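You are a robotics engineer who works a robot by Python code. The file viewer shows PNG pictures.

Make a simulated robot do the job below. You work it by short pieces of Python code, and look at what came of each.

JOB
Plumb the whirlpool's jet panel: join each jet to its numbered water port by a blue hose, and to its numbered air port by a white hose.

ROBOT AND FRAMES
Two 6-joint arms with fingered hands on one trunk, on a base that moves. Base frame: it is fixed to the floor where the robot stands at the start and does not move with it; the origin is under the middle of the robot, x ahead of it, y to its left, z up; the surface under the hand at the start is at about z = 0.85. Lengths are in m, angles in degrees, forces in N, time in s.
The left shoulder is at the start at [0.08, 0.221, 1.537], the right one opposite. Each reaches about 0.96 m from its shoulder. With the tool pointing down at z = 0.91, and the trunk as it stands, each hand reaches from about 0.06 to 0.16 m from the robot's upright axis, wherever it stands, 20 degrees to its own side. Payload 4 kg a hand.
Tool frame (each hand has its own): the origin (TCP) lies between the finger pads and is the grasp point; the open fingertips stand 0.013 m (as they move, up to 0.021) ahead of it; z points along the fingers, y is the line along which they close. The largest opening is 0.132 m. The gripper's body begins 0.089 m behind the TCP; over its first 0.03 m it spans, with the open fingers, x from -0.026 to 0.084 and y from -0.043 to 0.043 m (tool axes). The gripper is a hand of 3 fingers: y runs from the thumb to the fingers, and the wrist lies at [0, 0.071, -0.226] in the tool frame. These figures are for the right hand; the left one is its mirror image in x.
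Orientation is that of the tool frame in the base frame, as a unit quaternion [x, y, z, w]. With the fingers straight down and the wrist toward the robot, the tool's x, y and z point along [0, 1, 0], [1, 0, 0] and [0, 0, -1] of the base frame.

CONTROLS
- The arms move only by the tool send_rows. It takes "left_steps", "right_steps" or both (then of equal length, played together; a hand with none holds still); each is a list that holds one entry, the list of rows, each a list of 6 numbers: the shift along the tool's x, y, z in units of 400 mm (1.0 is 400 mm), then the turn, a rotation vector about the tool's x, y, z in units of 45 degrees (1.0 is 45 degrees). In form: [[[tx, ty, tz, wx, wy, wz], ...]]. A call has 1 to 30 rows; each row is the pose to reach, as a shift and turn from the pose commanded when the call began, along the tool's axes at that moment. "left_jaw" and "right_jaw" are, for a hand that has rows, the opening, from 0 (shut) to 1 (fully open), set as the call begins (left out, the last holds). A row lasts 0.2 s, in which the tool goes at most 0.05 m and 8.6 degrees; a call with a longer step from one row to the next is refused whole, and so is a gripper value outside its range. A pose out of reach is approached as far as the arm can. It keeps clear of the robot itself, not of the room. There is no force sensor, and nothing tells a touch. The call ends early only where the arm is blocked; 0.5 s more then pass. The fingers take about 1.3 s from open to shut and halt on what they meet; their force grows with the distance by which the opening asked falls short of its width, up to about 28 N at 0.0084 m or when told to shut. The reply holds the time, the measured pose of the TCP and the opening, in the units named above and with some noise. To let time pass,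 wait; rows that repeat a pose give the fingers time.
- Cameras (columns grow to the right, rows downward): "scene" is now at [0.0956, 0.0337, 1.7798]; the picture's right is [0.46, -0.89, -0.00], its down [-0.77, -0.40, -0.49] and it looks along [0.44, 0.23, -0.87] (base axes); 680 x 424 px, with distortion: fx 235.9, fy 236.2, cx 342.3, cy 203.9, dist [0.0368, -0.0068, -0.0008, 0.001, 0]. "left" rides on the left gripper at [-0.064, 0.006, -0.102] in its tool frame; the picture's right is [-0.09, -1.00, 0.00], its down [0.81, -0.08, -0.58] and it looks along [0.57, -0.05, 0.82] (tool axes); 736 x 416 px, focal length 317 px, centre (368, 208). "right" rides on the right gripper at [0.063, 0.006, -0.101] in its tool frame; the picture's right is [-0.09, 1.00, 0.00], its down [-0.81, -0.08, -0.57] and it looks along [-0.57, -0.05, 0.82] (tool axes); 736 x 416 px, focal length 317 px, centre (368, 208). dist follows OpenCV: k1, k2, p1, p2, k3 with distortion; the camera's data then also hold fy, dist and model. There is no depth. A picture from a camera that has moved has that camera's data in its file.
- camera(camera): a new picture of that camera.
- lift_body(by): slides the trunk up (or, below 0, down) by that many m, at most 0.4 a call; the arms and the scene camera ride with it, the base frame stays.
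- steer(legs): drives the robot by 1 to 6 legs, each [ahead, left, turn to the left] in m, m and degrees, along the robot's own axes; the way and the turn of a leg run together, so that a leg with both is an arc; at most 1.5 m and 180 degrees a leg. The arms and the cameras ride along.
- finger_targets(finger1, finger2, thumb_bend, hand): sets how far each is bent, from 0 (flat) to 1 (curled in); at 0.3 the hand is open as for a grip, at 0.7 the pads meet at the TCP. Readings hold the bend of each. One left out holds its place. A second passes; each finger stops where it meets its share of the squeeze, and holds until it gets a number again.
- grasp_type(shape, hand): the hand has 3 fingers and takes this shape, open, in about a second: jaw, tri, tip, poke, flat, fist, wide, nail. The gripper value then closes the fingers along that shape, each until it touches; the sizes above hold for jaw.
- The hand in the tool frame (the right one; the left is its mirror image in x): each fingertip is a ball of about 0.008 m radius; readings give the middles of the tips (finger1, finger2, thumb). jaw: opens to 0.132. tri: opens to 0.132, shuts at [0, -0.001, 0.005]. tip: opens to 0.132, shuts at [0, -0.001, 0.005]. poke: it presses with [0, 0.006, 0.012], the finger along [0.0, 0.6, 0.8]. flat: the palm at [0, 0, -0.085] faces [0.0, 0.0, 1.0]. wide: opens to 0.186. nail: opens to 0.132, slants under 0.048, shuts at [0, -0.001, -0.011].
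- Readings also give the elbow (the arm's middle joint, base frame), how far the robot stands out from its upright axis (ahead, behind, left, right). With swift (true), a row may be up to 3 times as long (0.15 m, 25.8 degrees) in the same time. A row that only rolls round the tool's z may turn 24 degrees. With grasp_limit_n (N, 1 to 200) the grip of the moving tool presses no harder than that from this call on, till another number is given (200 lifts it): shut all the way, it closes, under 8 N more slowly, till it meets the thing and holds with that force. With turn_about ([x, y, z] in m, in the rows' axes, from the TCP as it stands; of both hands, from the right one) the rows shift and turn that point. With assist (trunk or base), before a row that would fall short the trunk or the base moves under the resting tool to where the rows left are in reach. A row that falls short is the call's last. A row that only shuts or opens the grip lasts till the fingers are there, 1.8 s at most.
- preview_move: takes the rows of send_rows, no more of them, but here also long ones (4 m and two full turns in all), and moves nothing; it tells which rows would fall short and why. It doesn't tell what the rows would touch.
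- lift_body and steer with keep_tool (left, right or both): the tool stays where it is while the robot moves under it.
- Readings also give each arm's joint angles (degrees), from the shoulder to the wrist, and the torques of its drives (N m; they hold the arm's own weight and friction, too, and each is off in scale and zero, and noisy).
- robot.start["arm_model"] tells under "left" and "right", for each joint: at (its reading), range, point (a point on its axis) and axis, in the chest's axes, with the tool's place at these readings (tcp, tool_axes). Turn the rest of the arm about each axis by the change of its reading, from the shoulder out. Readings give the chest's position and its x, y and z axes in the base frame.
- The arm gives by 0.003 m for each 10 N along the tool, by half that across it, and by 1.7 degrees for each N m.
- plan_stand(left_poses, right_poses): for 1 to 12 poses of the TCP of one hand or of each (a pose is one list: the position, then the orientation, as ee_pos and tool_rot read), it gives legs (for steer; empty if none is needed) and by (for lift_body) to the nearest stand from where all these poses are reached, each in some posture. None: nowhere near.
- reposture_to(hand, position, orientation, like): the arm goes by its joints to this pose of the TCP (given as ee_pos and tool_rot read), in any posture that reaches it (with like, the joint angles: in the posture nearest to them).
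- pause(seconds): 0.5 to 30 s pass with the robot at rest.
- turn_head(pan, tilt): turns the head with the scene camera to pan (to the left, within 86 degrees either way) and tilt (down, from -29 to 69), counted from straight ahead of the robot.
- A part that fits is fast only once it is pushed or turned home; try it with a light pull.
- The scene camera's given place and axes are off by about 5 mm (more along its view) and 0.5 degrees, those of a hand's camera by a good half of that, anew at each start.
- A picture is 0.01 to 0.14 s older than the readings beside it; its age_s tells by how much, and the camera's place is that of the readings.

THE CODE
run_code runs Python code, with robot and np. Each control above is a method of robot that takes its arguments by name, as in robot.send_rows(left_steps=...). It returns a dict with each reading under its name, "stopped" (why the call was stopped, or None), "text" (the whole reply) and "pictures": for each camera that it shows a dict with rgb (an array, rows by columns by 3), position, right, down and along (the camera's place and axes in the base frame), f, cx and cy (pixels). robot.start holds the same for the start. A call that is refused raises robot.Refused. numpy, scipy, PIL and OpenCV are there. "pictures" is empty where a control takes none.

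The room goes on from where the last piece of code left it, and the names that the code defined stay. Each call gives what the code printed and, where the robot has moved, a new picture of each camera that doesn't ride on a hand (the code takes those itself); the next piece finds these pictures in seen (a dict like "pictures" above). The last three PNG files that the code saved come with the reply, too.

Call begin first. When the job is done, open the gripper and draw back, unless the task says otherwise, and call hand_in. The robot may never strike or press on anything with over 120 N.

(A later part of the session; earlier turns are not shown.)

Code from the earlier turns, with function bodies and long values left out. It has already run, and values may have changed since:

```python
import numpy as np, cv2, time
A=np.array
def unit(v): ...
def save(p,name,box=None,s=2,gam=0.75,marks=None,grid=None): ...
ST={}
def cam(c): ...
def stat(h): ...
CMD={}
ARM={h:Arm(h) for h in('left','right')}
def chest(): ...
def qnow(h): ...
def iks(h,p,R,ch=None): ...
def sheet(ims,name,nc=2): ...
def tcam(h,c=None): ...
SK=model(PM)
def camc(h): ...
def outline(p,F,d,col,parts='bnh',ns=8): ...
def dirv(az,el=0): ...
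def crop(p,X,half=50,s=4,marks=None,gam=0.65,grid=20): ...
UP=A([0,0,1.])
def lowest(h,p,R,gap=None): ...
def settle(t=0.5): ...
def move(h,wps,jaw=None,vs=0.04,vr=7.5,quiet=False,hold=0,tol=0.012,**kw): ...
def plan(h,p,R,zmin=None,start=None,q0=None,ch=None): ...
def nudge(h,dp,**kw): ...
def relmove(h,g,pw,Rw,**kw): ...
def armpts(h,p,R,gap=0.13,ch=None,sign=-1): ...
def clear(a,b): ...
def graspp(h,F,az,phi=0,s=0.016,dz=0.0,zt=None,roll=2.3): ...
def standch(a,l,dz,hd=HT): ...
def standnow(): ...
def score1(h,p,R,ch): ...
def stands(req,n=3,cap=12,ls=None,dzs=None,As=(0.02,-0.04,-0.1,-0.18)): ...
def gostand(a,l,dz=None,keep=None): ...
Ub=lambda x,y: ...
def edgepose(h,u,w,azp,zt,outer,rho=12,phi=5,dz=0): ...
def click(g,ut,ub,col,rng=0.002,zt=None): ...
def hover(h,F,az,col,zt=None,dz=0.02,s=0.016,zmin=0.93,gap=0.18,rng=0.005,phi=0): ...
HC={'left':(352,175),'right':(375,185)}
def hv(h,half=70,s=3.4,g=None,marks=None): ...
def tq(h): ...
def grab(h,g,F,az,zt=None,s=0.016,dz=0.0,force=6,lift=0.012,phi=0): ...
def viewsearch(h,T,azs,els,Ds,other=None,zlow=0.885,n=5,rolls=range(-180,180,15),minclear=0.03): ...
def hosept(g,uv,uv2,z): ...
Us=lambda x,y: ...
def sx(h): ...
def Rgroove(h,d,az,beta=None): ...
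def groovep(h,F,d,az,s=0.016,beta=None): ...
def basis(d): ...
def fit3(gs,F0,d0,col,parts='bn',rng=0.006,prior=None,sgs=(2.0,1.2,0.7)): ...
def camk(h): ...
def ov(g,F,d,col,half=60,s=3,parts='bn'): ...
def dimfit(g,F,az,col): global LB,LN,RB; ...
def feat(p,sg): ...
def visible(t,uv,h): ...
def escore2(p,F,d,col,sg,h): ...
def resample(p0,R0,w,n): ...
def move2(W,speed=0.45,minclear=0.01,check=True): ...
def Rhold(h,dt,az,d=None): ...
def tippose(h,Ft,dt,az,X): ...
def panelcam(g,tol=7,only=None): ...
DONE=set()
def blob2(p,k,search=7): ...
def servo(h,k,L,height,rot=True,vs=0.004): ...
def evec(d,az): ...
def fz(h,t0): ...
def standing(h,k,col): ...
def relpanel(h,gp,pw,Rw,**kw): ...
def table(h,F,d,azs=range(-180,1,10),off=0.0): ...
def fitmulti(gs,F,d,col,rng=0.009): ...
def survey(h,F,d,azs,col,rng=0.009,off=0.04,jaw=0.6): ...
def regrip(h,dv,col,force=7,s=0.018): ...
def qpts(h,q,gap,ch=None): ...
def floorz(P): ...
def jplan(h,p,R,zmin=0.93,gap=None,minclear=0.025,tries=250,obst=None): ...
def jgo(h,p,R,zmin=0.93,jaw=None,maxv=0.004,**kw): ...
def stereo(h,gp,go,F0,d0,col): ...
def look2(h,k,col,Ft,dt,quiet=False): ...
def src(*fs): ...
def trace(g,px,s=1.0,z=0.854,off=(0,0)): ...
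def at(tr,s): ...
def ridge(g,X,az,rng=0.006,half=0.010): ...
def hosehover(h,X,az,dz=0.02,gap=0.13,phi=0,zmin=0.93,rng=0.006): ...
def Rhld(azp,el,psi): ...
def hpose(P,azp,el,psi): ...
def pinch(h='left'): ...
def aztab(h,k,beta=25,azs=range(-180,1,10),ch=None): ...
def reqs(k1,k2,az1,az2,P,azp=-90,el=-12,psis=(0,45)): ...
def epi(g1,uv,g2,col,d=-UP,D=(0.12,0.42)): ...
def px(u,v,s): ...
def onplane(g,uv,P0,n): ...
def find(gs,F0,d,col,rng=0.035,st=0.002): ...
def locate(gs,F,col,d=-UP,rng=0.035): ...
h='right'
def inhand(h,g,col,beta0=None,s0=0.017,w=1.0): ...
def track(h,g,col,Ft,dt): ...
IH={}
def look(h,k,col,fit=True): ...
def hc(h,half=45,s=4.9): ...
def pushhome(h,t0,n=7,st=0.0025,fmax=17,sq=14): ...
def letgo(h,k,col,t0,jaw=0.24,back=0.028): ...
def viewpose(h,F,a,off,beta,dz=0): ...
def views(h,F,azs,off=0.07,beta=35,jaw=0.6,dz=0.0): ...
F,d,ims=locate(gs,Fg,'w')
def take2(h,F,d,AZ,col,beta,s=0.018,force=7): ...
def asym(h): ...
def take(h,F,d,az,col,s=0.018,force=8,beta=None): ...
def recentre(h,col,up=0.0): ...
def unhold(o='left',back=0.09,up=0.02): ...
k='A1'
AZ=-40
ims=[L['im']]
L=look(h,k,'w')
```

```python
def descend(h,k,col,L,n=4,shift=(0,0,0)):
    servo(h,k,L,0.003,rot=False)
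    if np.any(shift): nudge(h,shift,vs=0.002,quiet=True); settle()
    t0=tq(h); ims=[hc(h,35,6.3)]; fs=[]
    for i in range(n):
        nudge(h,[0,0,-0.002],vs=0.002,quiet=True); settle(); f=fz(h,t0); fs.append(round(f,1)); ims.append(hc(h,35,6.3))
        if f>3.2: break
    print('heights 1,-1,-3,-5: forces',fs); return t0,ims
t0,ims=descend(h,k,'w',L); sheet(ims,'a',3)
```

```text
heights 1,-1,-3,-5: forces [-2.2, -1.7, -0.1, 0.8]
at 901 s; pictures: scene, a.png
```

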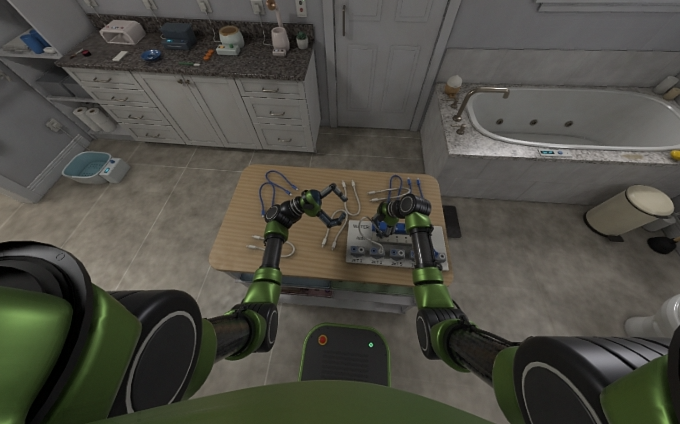

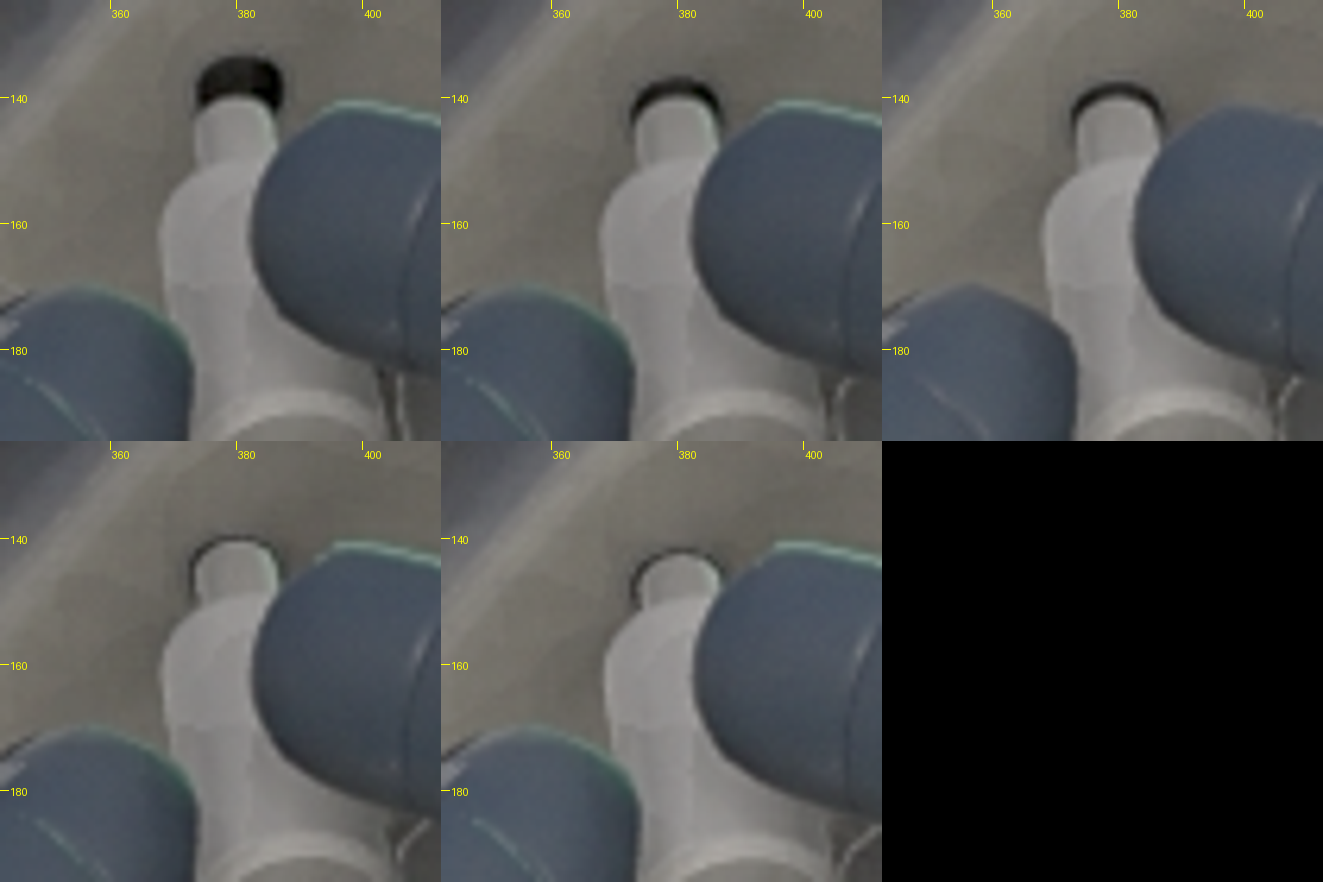

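```python
nudge(h,[0,0,-0.002],vs=0.002,quiet=True); settle()
ims,f=pushhome(h,t0,n=8,fmax=15)
S,i2=letgo(h,k,'w',t0); sheet([i.resize((330,330)) for i in ims[-6:]+i2],'a',4)
```

```text
push forces [3.9, 8.0, 11.5, 15.4] [[0.0123, 0.0114, 0.0049], [-0.0122, 0.0028, 0.0035], [0.0005, -0.0067, 0.0021]]
standing A1 n=8 gap 4.6 mm tilt [0.7 2.9] off [-0.  -0.1] sc 0.49
force before opening 4.2
at 915 s; pictures: scene, a.png
```

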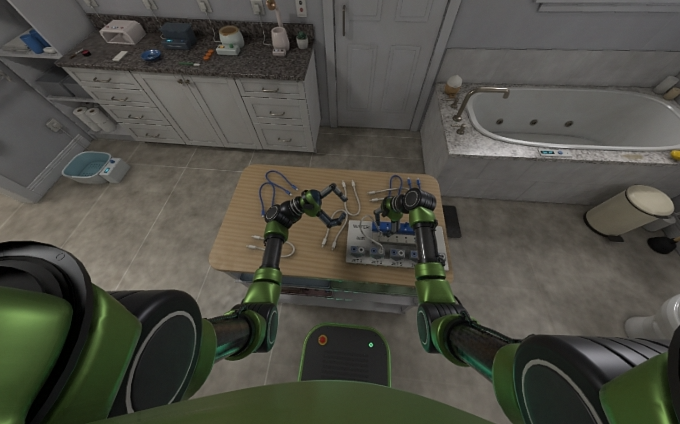

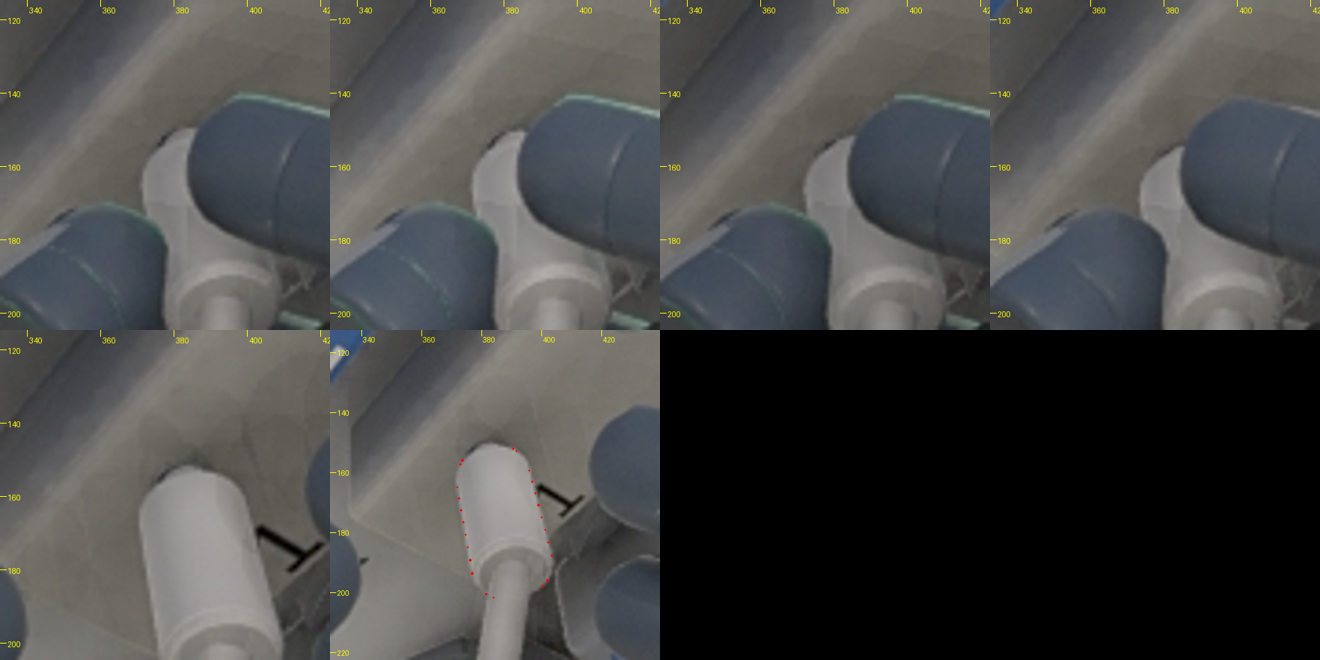

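```python
def repush(h,k,col,S,az,beta=24,s=0.019,fmax=21,n=8,sq=15):
    F=SK[k]+UP*S['gap']/1000; pw,Rw=groovep(h,F,-UP,az,s=s,beta=beta)
    relmove(h,S['gp'],pw,Rw,vs=0.006,vr=3,quiet=True); settle()
    move(h,CMD[h],jaw=0,hold=8,grasp_limit_n=7,quiet=True); settle(); t0=tq(h); print(ST[h+'_fingertips'])
    ims,f=pushhome(h,t0,n=n,fmax=fmax,sq=sq); S,i2=letgo(h,k,col,t0); return S,ims[-6:]+i2
S,ims=repush(h,k,'w',S,AZ); sheet([i.resize((330,330)) for i in ims],'a',4)
```

```text
[[0.0124, 0.0079, 0.0064], [-0.0121, 0.0109, 0.0049], [-0.0002, -0.0113, 0.0048]]
push forces [4.0, 8.1, 11.0, 15.0, 17.2, 21.5] [[0.0124, 0.0097, 0.0056], [-0.012, 0.0097, 0.0044], [-0.0001, -0.0085, 0.0016]]
standing A1 n=8 gap 5.4 mm tilt [-0.4  3.4] off [-0.1 -0.1] sc 0.55
force before opening 8.2
at 936 s; pictures: scene, a.png
```

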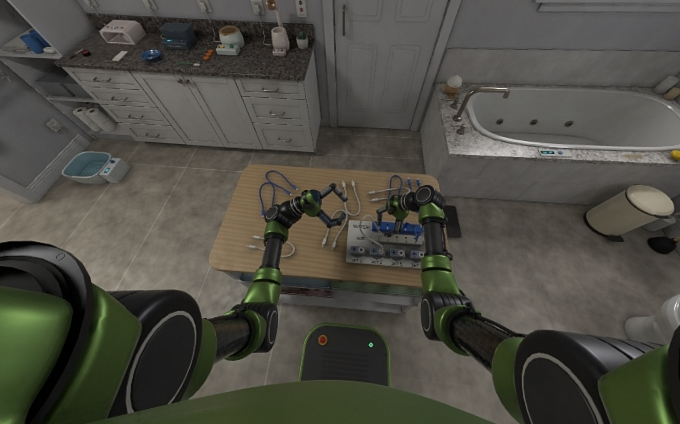

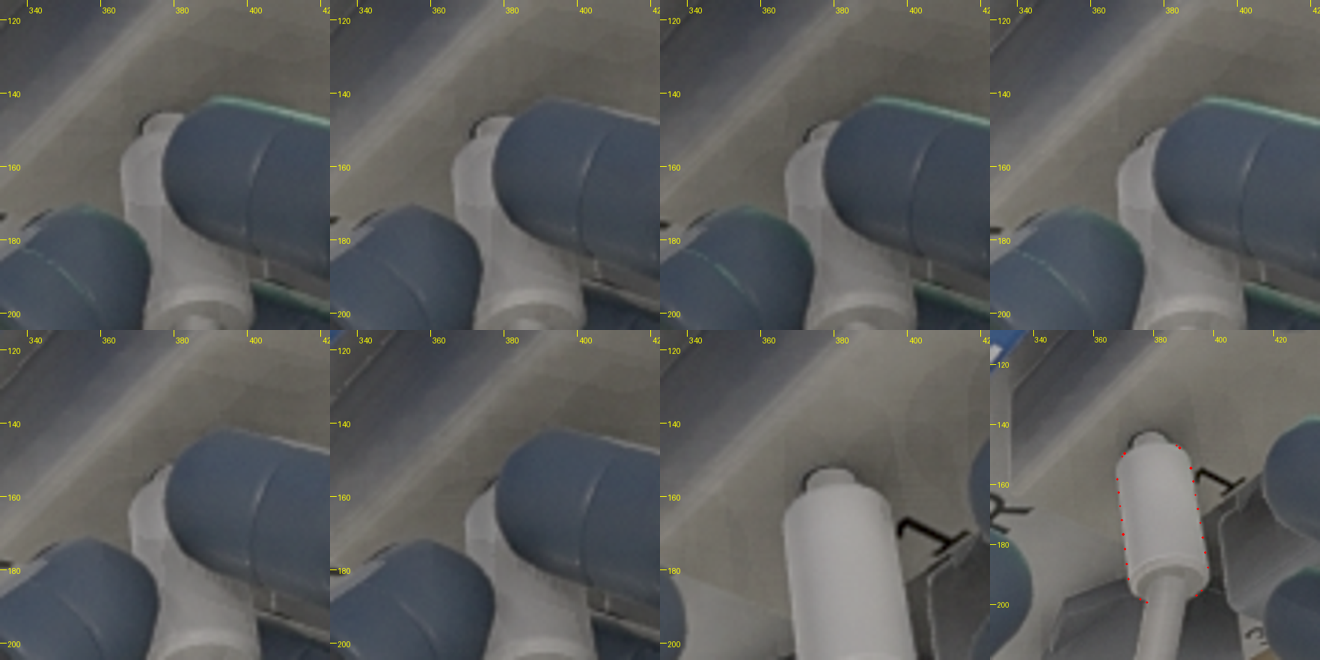

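```python
def wiggle(h,r=0.0018,n=8,dz=0.0):
    p,R=CMD[h]; e=R.apply([sx(h),0,0]); e[2]=0; e=unit(e); y=R.apply([0,1,0]); y[2]=0; y=unit(y)
    w=[(p-y*r*0.5,R)]+[(p+UP*dz*i/n+r*(-y*np.cos(t)+e*np.sin(t)),R) for i,t in enumerate(np.linspace(0,2*np.pi,n+1))]+[(p+UP*dz-y*r*0.4,R),(p+UP*dz,R)]
    move(h,w,quiet=True); settle()
def pushhome(h,t0,n=9,st=0.0025,fmax=15,sq=13,r=0.0018,nw=3):
    ims=[]; fs=[]; k_=0
    move(h,CMD[h],jaw=0,hold=4,grasp_limit_n=sq,quiet=True); settle()
    for i in range(n):
        nudge(h,[0,0,-st],vs=0.002,quiet=True); settle(); f=fz(h,t0); fs.append(round(f,1))
        if f>10.5:
            ims.append(hc(h)); wiggle(h,r); f=fz(h,t0); fs.append('w%.1f'%f); ims.append(hc(h)); k_+=1
            if f>fmax: break
    print('push forces',fs,ST[h+'_fingertips']); return ims,f
S,ims=repush(h,k,'w',S,AZ,beta=18,fmax=15.5,sq=14); sheet([i.resize((330,330)) for i in ims],'a',4)
```

```text
[[0.012, 0.0095, 0.0051], [-0.0125, 0.0098, 0.0059], [0.0003, -0.0106, 0.0042]]
push forces [4.2, 8.8, 12.4, 'w11.9', 14.7, 'w14.3', 15.8, 'w14.7', 17.1, 'w13.6', 18.3, 'w15.3', 17.9, 'w21.1'] [[0.012, 0.011, 0.0056], [-0.0116, 0.0061, 0.0045], [0.0, -0.007, 0.0021]]
standing A1 n=7 gap 0.1 mm tilt [-1.1  2.1] off [-0.  -0.1] sc 0.49
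force before opening 7.8
at 977 s; pictures: scene, a.png
```

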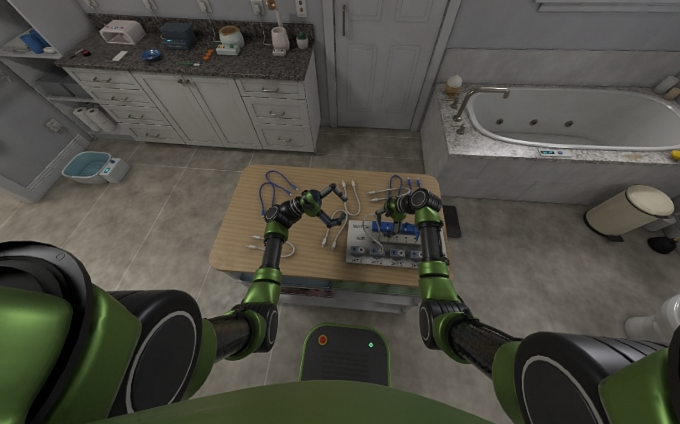

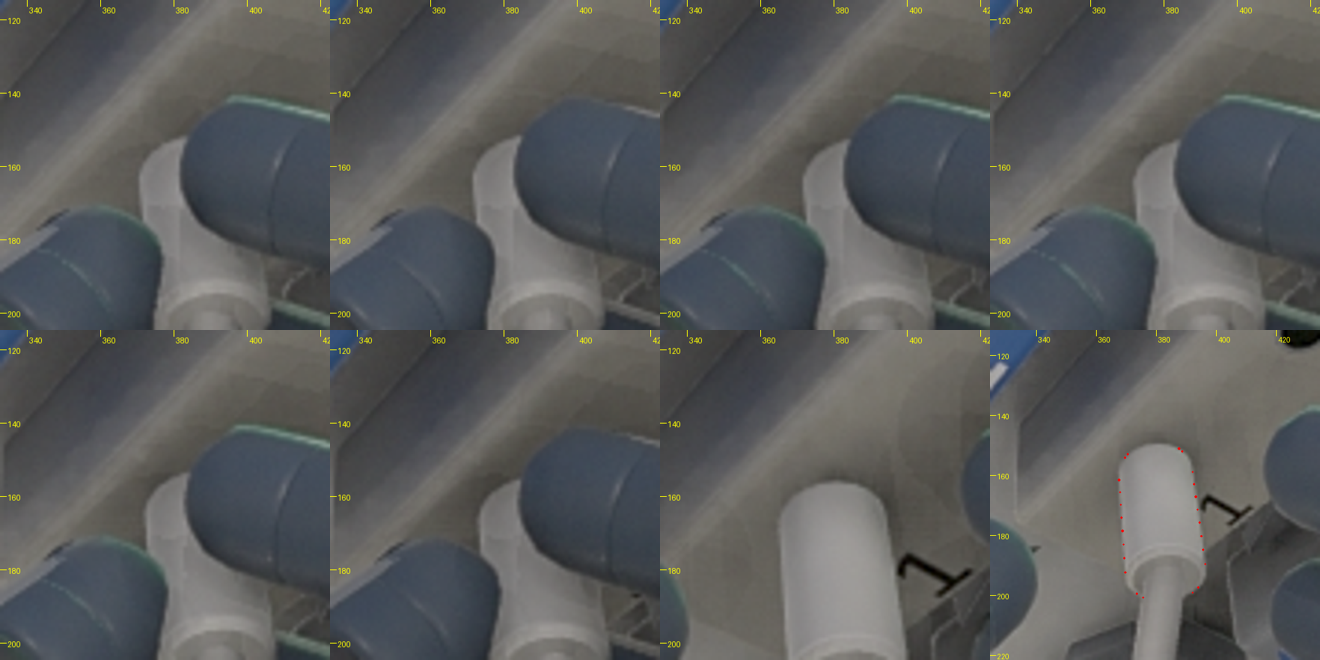

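```python
DONE.add('A1')
R0=CMD[h][1]; p0=CMD[h][0]
move2({h:[(p0+A([0.03,-0.025,0.06]),R0),(A([0.58,-0.10,1.10]),R0)]},speed=0.7)
OBST=(A([[0.48,-0.13,0.97],[0.46,0.0,1.0]]),A([0.07,0.08]))
cand=viewsearch('left',[0.60,0.16,0.853],[-20,0,-40,20],[70,60,80],[0.29],zlow=0.97)
jgo('left',cand[0][7],cand[0][8],jaw=1.0); settle(); g=camc('left'); save(g,'a',s=1.9,grid=50); stat('left')
save(cam('scene'),'s',box=(200,150,470,300),s=5,grid=20)
```

```text
[(-20, 70, 0.29, -30, 20, np.float64(0.19)), (-20, 70, 0.29, -15, 23, np.float64(0.197)), (-20, 70, 0.29, -45, 19, np.float64(0.183)), (-20, 70, 0.29, 0, 27, np.float64(0.205)), (-20, 70, 0.29, 15, 23, np.float64(0.218))]
left p [0.5545 0.1864 1.0151] x [-0.59 -0.12 -0.8 ] z [ 0.8   0.02 -0.6 ] gap 0.1317 q [-7.4, -5.1, 0.0, 99.8, 53.7, -50.1, 58.2] t 984.6
at 985 s; pictures: scene, a.png, s.png
```

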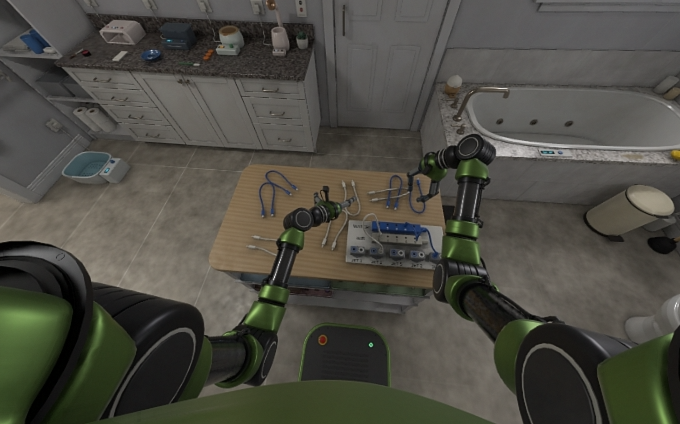

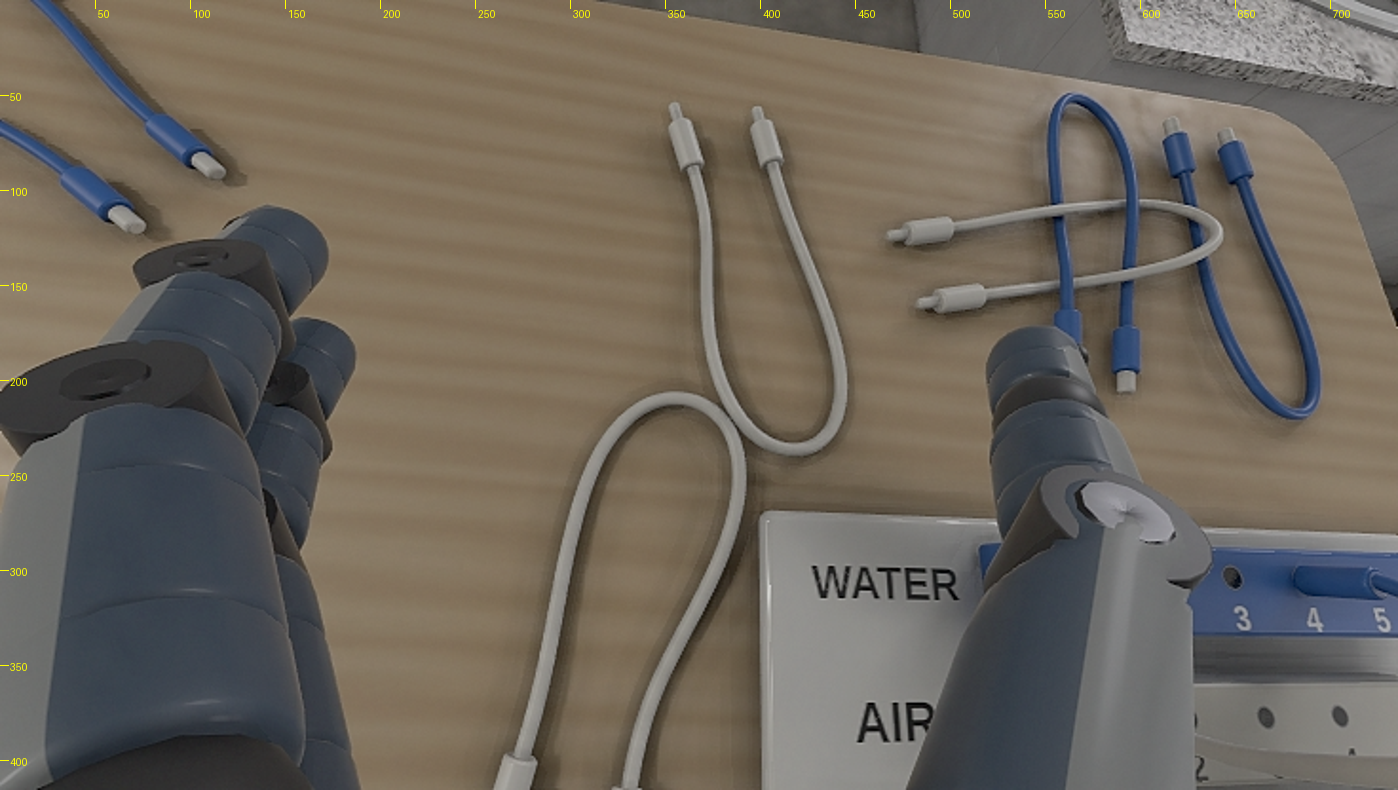

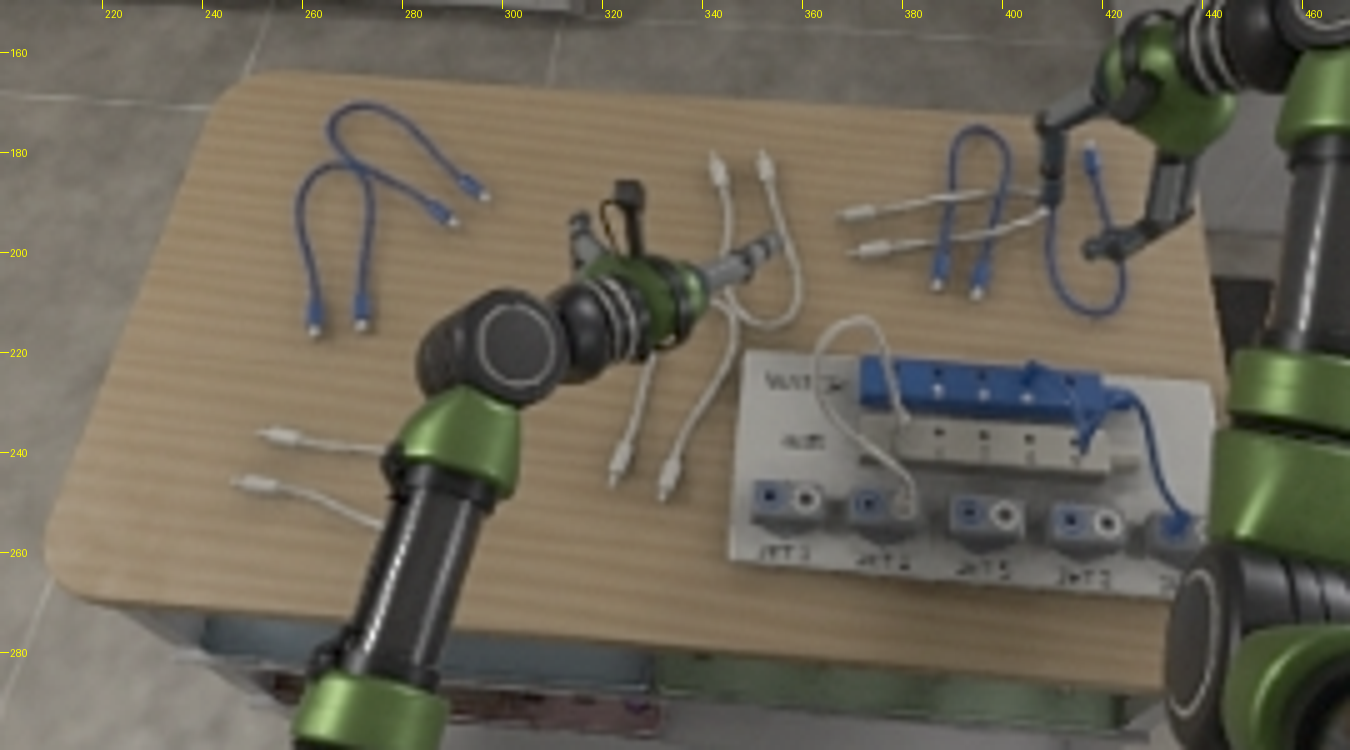

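```python
trW4=trace(g,[(775,165),(797,235),(825,300),(841,375),(833,425),(795,449),(750,432),(722,390),(708,320),(706,240),(694,170)],1.9); print(trW4[1][-1],at(trW4,0.108))
trW2=trace(g,[(525,755),(548,650),(567,550),(590,470),(625,418),(675,398),(720,415),(738,470),(728,540),(690,620),(652,700),(632,785)],1.9); print(trW2[1][-1],at(trW2,0.108))
T=A([0.49,-0.15,0.95])
cand=viewsearch('right',T,[150,135,165,120],[35,45,25],[0.30],zlow=1.0,rolls=range(120,241,15))
jgo('right',cand[0][7],cand[0][8],zmin=1.0,jaw=1.0); settle(); gA=camc('right'); save(gA,'a',s=1.8,grid=50); stat('right')
```

```text
0.3558515913907735 (array([0.6461, 0.0931, 0.854 ]), np.float64(-164.01542252723763))
0.3575078036495116 (array([0.5512, 0.2037, 0.854 ]), np.float64(-8.468648979453153))
[(150, 35, 0.3, 195, 15, np.float64(0.307)), (150, 35, 0.3, 210, 17, np.float64(0.32)), (135, 35, 0.3, 195, 18, np.float64(0.341)), (135, 35, 0.3, 180, 17, np.float64(0.33)), (135, 35, 0.3, 210, 17, np.float64(0.354))]
right p [ 0.6106 -0.2274  1.0405] x [ 0.75 -0.57 -0.34] z [-0.38  0.05 -0.92] gap 0.1306 q [18.1, 35.8, 0.0, 62.8, 35.2, -100.0, 127.5] t 987.8
at 988 s; pictures: scene, a.png
```

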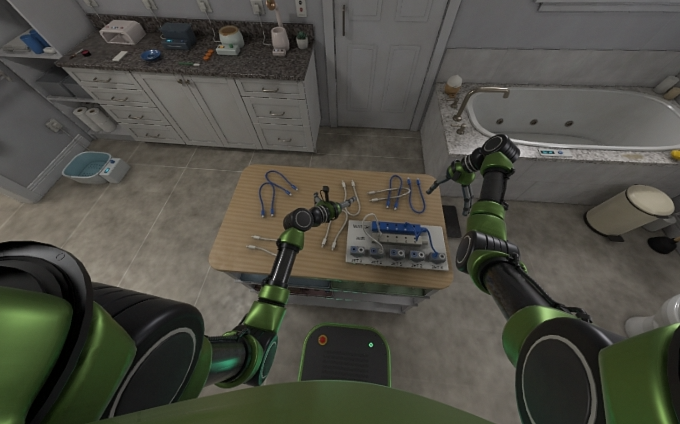

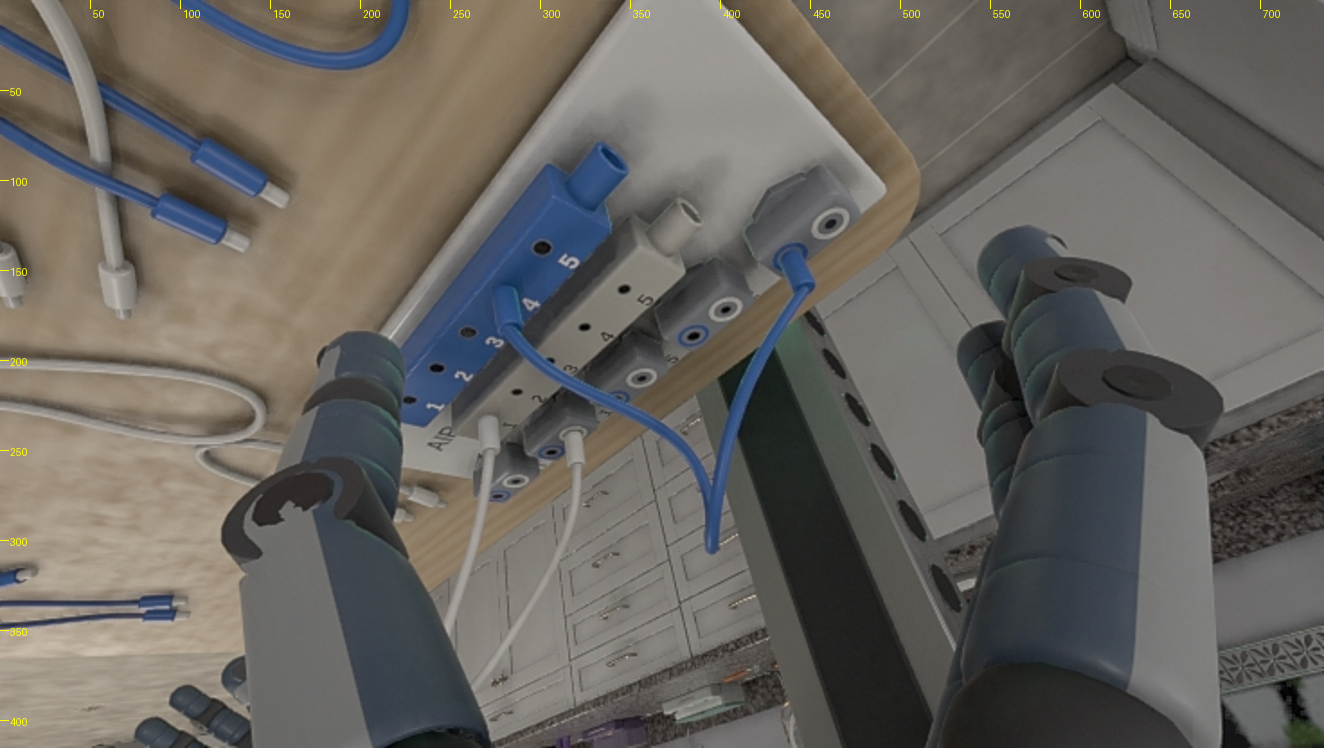

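```python
X,az=at(trW4,0.108)
rq=reqs('J5w','A5',-42,-42,SK['J5w']+A([0.04,0.06,0.22]),el=-5,psis=(10,40))
rp=[('left',*graspp('left',X,az,s=0,dz=dz)) for dz in(0,0.08)]
print(stands(rq,n=3,cap=15,As=(0.02,-0.03,-0.08))); print(stands(rq+rp,n=3,cap=15,As=(0.02,-0.03,-0.08))); print([round(score1(*r,chest())) for r in rq+rp])
```

```text
[(np.float64(14.870956147962682), 16, -0.03, np.float64(0.05), np.float64(-0.005)), (np.float64(14.86167652896246), 17, -0.03, np.float64(-0.0), np.float64(-0.005)), (np.float64(14.634323471037538), 18, -0.08, np.float64(0.05), np.float64(-0.005))]
[(np.float64(9.274778045307462), 10, 0.02, np.float64(-0.05), np.float64(-0.054)), (np.float64(8.707331106318026), 9, 0.02, np.float64(-0.0), np.float64(-0.054)), (np.float64(5.308792771996942), 6, 0.02, np.float64(-0.0), np.float64(-0.103))]
[26, 19, 17, 20, 31, 18, 28, 27, 31, 34, 32, 31, -99, -99]
at 988 s; pictures: none, as the robot has not moved
```

```python
def restand(a,l,dz,zsafe=1.0):
    drop=max(0,standnow()[2]-dz); W={}
    for hh in('left','right'):
        up=zsafe+drop-lowest(hh,*CMD[hh])
        if up>0.003: W[hh]=(CMD[hh][0]+UP*up,CMD[hh][1])
    if W: move2(W,speed=0.6)
    gostand(a,l,dz)
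def pickstand(X,az,phi=0):
    rp=[('left',*graspp('left',X,az,s=0,dz=dz,phi=phi)) for dz in(0,0.08)]
    r=stands(rp,n=3,cap=14,As=(0.02,-0.03,-0.08),ls=np.arange(-0.45,0.61,0.05)); print([np.round(x[1:],3).tolist() for x in r]); return r[0][2:]
OBST=(A([[0.46,-0.16,0.98],[0.47,0.03,1.0]]),A([0.06,0.08]))
st=pickstand(X,az); restand(*st,zsafe=1.02)
g,X,az,im=hosehover('left',X,az,rng=0.008); sheet([im],'a',1); print(X,az); stat('left')
```

```text
[[21.0, 0.02, 0.05, -0.103], [18.0, -0.03, -0.0, -0.152], [29.0, 0.02, -0.0, -0.103]]
stand [ 0.02   0.054 -0.103  7.6  ]
ridge off -5.2 mm az -160 sc 0.40
[0.6443 0.098  0.854 ] -160.01542252723763
left p [0.6457 0.0949 0.8676] x [-0.96 -0.27  0.  ] z [-0.01  0.04 -1.  ] gap 0.0168 q [-20.6, 32.8, 0.0, 56.8, 33.9, -72.4, 113.3] t 1003.7
at 1004 s; pictures: scene, a.png
```

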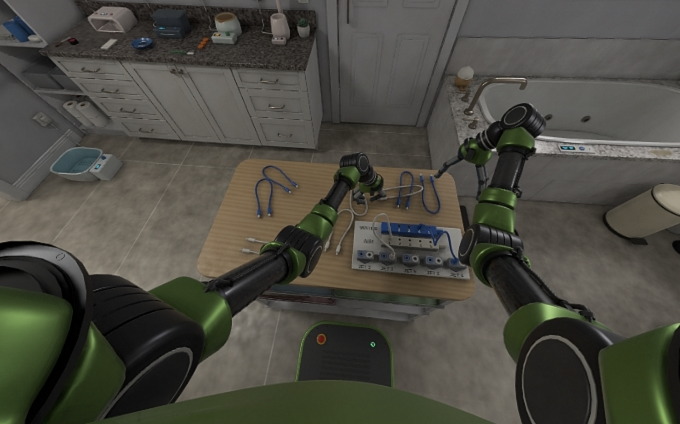

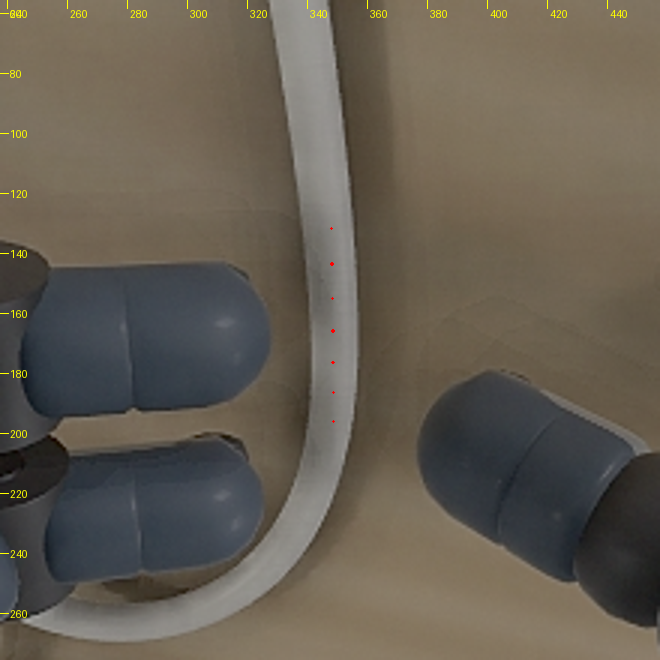

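```python
def pickup(g,X,az,P,azp=-88,el=-10,psi=40):
    ims=grab('left',g,X,az,s=0,force=8,lift=0.035)
    p,R=hpose(P,azp,el,psi); sc,w,mm,mj,q,kk=plan('left',p,R); print('lift path',round(mm),round(mj),q.round(0),kk)
    if mm>1 and mj<20:
        move('left',w,vs=0.014,vr=4,quiet=True); settle(); ims.append(hv('left'))
    return ims
ims=pickup(g,X,az,[0.65,0.18,1.10]); sheet(ims,'a',3); save(cam('scene'),'s',box=(200,130,470,300),s=4.5,grid=20)
```

```text
touch dtq [-2.2 -1.2] lag [ 1.3 -1.   1.4]
tips [[-0.0119, 0.0062, -0.0095], [0.0123, 0.0064, -0.0102], [0.0006, -0.0077, -0.012]] 0.0003
lift path 35 4 [  5.  27.  64. 111. -75. 128.] 0
at 1018 s; pictures: scene, a.png, s.png
```

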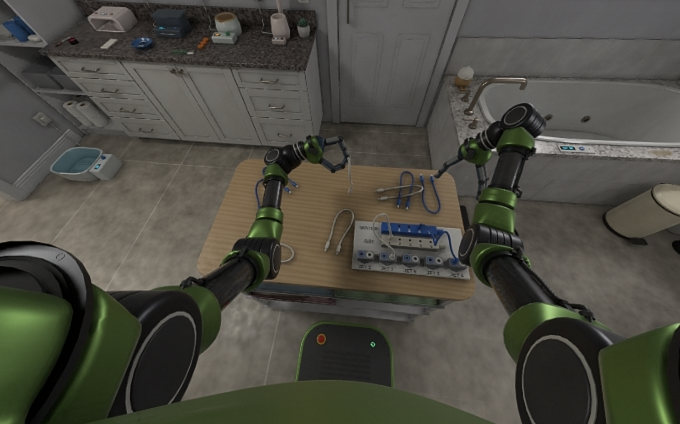

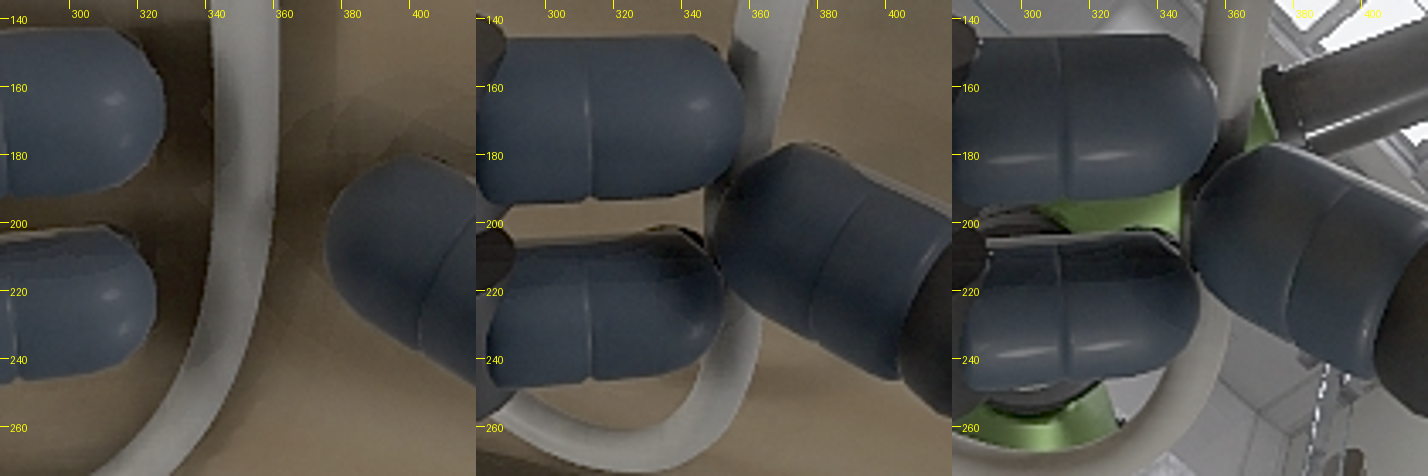

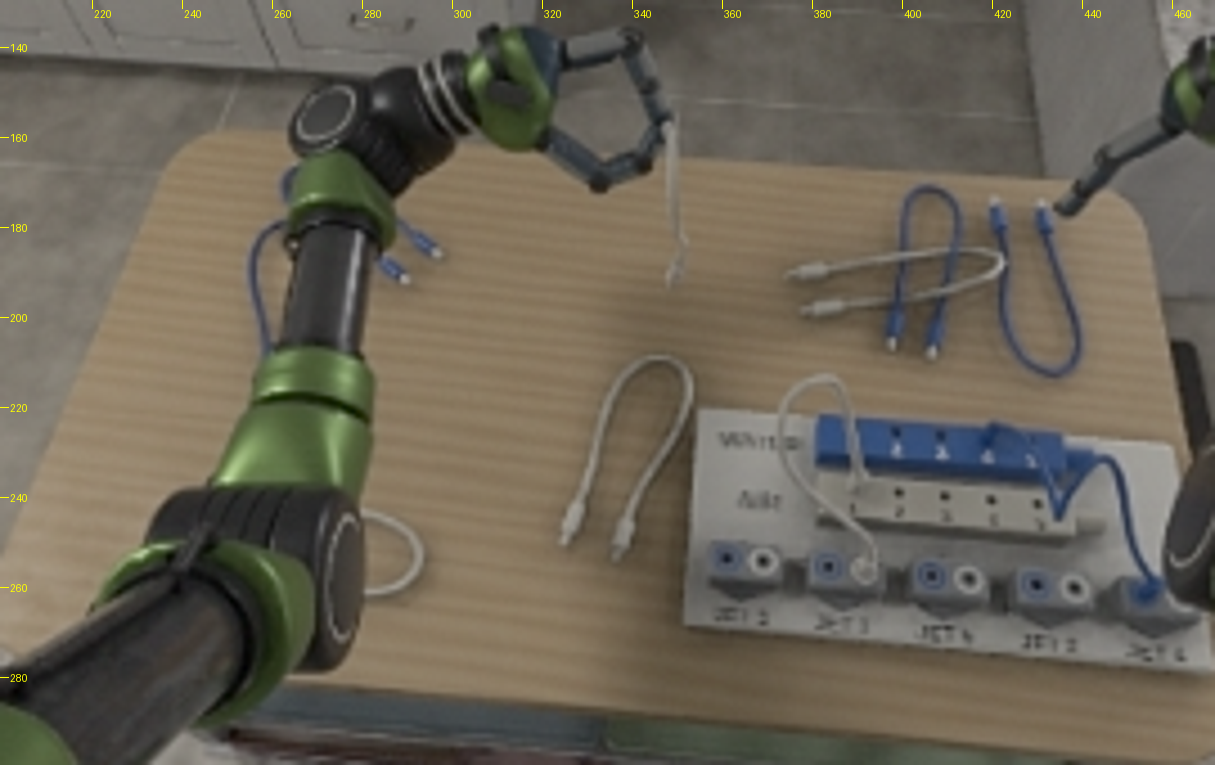

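```python
restand(-0.03,0.0,-0.005)
h='right'
move2({'left':[hpose([0.56,0.10,1.26],-88,-5,35),hpose([0.46,-0.02,1.26],-88,0,33)]},speed=0.45); settle(1.0)
Fg=pinch()+A([-0.035,-0.015,-0.168])
gs=views(h,Fg,[-50,-8],off=0.07)
F,d,ims=locate(gs,Fg,'w'); sheet(ims,'a',2); save(gs[0],'b',s=1.3,grid=50); print(F-pinch()); table(h,F,d,range(-70,21,10))
```

```text
stand [-0.03  -0.005 -0.006  7.2  ]
view az -40 beta 35 margin 6
view az -28 beta 35 margin 5
   views [[-6.6, 8.0, -4.5], [3.4, -3.4, 1.5]] [np.float64(0.42), np.float64(0.47)]
locate [ 0.4447 -0.0251  1.0794] [ 0.044   0.2237 -0.9737] 0.32
[-0.0153 -0.0051 -0.1806]
az      -70  -60  -50  -40  -30  -20  -10    0   10   20
marg     -7    0    7   14   17   11    6    0   -4  -10
clear    55   50   45   39   33   27   22   17   10    4
marg     -2    4   11   17   16   11    6    1   -3   -8
clear    89   83   78   72   66   61   56   51   44   24
at 1035 s; pictures: scene, a.png, b.png
```

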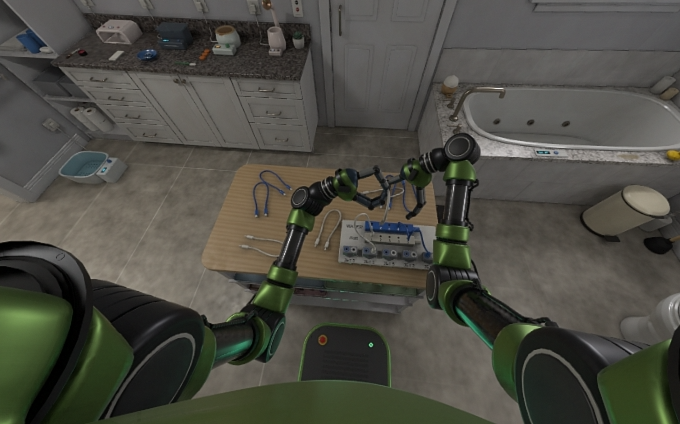

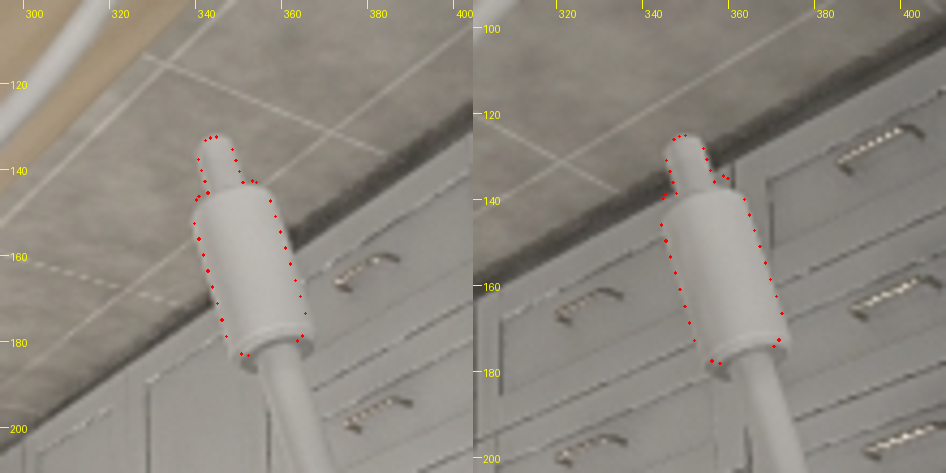

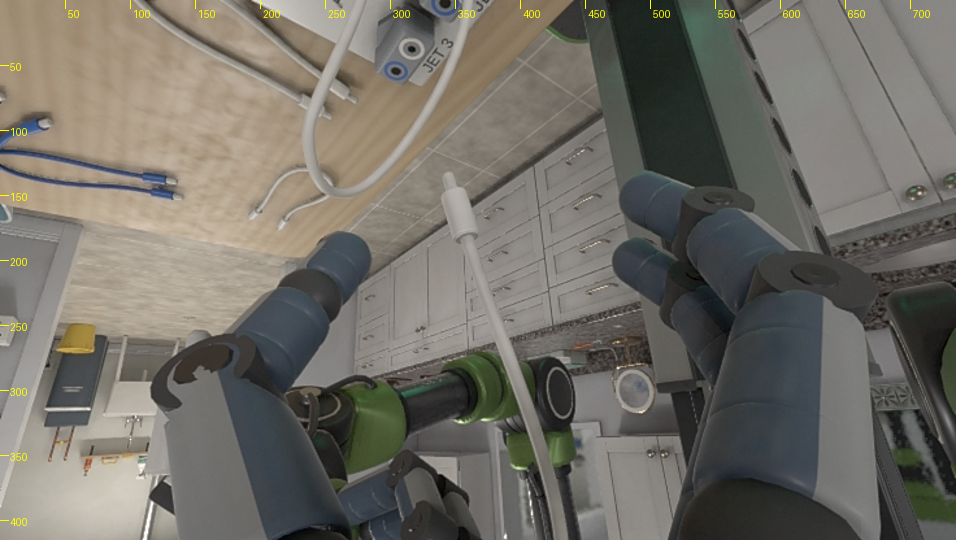

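```python
def viewpair(h,F,az0,off=0.06,avoid=None,span=50,want=45):
    o='left' if h=='right' else 'right'; Ot=armpts(o,*CMD[o],0.0); C=[]; t=tcam(h); q0=qnow(h)
    for a in np.arange(az0-span,az0+span+1,5):
        for b in(5,15,25,35,45):
            p,R=groovep(h,F,-UP,a,beta=b); P=p+dirv(a)*off+UP*(off*np.tan(np.radians(58-b)))
            if score1(h,P,R,chest())<3: continue
            q=[q for q,_ in iks(h,P,R) if q[4]<0][0]; pts=armpts(h,P,R,0.08)
            if clear(Ot,pts)<0.02 or (avoid is not None and clear(avoid,pts)<0): continue
            C.append((a,b,P,R,unit(P+R.apply(t['position'])-F),q))
    best=None
    for i,c1 in enumerate(C):
        for c2 in C[:i]:
            if abs(c1[5][5]-c2[5][5])>120: continue
            v=min(abs(c1[0]-c2[0]),want)+0.3*min(abs(c1[1]-c2[1]),20)-0.15*(abs(c1[1]-30)+abs(c2[1]-30))-0.05*(abs(c1[0]-az0)+abs(c2[0]-az0))-abs(c1[5][5]-BR[h])/30
            if best is None or v>best[0]: best=(v,c1,c2)
    c=sorted(best[1:],key=lambda c:-abs(c[0]-az0)); print('views',[(x[0],x[1]) for x in c]); return c
BR={'right':150,'left':150}
def views2(h,F,az0,jaw=0.6,**kw):
    gs=[]
    if abs(ST[h+'_finger_gap']-jaw*0.132)>0.006: move(h,CMD[h],jaw=jaw,hold=2,quiet=True,grasp_limit_n=200)
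    for c in viewpair(h,F,az0,**kw):
        sc,w,mm,mj,q,_=plan(h,c[2],c[3]); move2({h:w},speed=0.9); settle(0.7); gs.append(camk(h))
    return gs
def plug2guess(): return pinch()+CMD['left'][1].apply([-0.10,0.012,0])-UP*0.045
av=(A([plug2guess()+UP*0.012]),A([0.035])); print(plug2guess()-pinch())
gs=views2(h,F,-35,avoid=av)
F,d,ims=locate(gs,F,'w',d=d,rng=0.015); sheet(ims,'a',2); print(F-pinch()); table(h,F,d,range(-70,21,10))
```

```text
[ 0.0773  0.0027 -0.1095]
views [(np.int64(-85), 45), (np.int64(-80), 25)]
Traceback (most recent call last):
  File "code160", line 27, in <module>
    gs=views2(h,F,-35,avoid=av)
  File "code160", line 23, in views2
    sc,w,mm,mj,q,_=plan(h,c[2],c[3]); move2({h:w},speed=0.9); settle(0.7); gs.append(camk(h))
                                      ~~~~~^^^^^^^^^^^^^^^^^
Exception: hands too close 0.006
at 1035 s; pictures: none, as the robot has not moved
```

```python
def why(h,p,R,ch=None):
    so=[q for q,m in iks(h,p,R,ch) if q[4]<0]
    if not so: return '  --- '
    q=so[0]; c,C=ch or chest(); w=C.T@(p+R.apply(ARM[h].wt)-c); D=np.linalg.norm(w-ARM[h].pt[1])
    ms=list(np.minimum(q-ARM[h].rng[:,0],ARM[h].rng[:,1]-q))+[(0.716-D)*600,abs(q[4])-8,50+q[0],q[1]+25]; i=int(np.argmin(ms))
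    return '%4d%s '%(ms[i],'124567rsie'[i])
def tab2(h,F,azs=range(-180,21,10),betas=(10,25,35),off=0.06,ch=None):
    print('az   ',''.join('%4d  '%a for a in azs))
    for b in betas:
        PR=[(p+dirv(a)*off+UP*(off*np.tan(np.radians(58-b))),R) for a in azs for p,R in [groovep(h,F,-UP,a,beta=b)]]
        print('b%-4d'%b,''.join(why(h,p,R,ch) for p,R in PR))
tab2(h,F); tab2(h,F-UP*0.05,ch=standch(-0.03,0,0.044)); tab2(h,SK['J5w'],off=0,betas=(10,20)); tab2(h,SK['J5w'],off=0,betas=(10,20),ch=standch(-0.1,0,-0.005))
```

```text
az    -180  -170  -160  -150  -140  -130  -120  -110  -100   -90   -80   -70   -60   -50   -40   -30   -20   -10     0    10    20  
b10    -266  -206  -146   -76   -16    46    84    84    94   107    27   -57   -27    47   116    86    56    26   -16   -56   -96 
b25    -166   -96    06    74    54    44    54    74    94   127    37   -47   -47    27    97    96    56    16   -26   -66  -116 
b35    -106   -16    8i    6e    3e    3e    5e    84   124   107    27   -57   -47    27    87    96    46    06   -36   -76  -116 
az    -180  -170  -160  -150  -140  -130  -120  -110  -100   -90   -80   -70   -60   -50   -40   -30   -20   -10     0    10    20  
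b10    -176  -106   -26    46   126   15e   15e   15e   16e   117    07   -67    37   127   207   216   176   136    96    46    06 
b25     -66    16   10e    7e    5e    4e    5e    7e   10e    77   -37   -27    57   137   207   196   156   106    66    26   -16 
b35     -16    3i    4e    1e   -1e   -1e    0e    3e    7e    17   -77    07    77   147   207   186   146    96    66    26    06 
az    -180  -170  -160  -150  -140  -130  -120  -110  -100   -90   -80   -70   -60   -50   -40   -30   -20   -10     0    10    20  
b10     106   166   18e   16e   14e   13e   12e   11e   11e   107   -57    37   15e   17e   19e   21e   23e   246   186   136    76 
b20     156   14e   12e   10e    9e    8e    8e    8e    9e    07   -27    97   18e   21e   23e   26e   246   186   136    86    36 
az    -180  -170  -160  -150  -140  -130  -120  -110  -100   -90   -80   -70   -60   -50   -40   -30   -20   -10     0    10    20  
b10     136   206   266   26e   24e   23e   22e   22e   22e    87   -67    47   167   27e   29e   32e   326   266   216   156   106 
b20     196   24e   22e   20e   19e   18e   18e   18e   177    07   -27    97   207   297   34e   326   276   226   176   126    86
at 1035 s; pictures: none, as the robot has not moved
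```

```python
rel=F-pinch()
gostand(-0.03,-0.005,0.044)
move2({'left':hpose([0.465,-0.05,1.22],-88,0,33),'right':(CMD['right'][0]+A([0.015,-0.04,-0.09]),CMD['right'][1])},speed=0.45); settle(1.0)
F=pinch()+rel
gs=views(h,F,[-5,-52],off=0.06,beta=28)
F,d,ims=locate(gs,F,'w',d=d,rng=0.02); sheet(ims,'a',2); print(F-pinch()); table(h,F,d,range(-70,21,10)); save(gs[0],'b',s=1.2)
```

```text
stand [-0.03  -0.005  0.044  7.2  ]
view az -10 beta 28 margin 7
view az -52 beta 28 margin 14
   views [[6.6, -3.5, 5.5], [-14.4, 20.8, -16.4]] [np.float64(0.76), np.float64(0.41)]
locate [ 0.4503 -0.0574  1.0393] [ 0.1567  0.17   -0.9729] 0.51
[-0.0147 -0.0074 -0.1807]
az      -70  -60  -50  -40  -30  -20  -10    0   10   20
marg     12   19   22   25   24   18   12    6    1   -3
clear    47   40   33   25   18   11    6    0   -8  -13
marg     17   22   26   28   22   17   12    7    2   -2
clear    79   72   65   58   51   45   39   33   25   15
at 1047 s; pictures: scene, a.png, b.png
```

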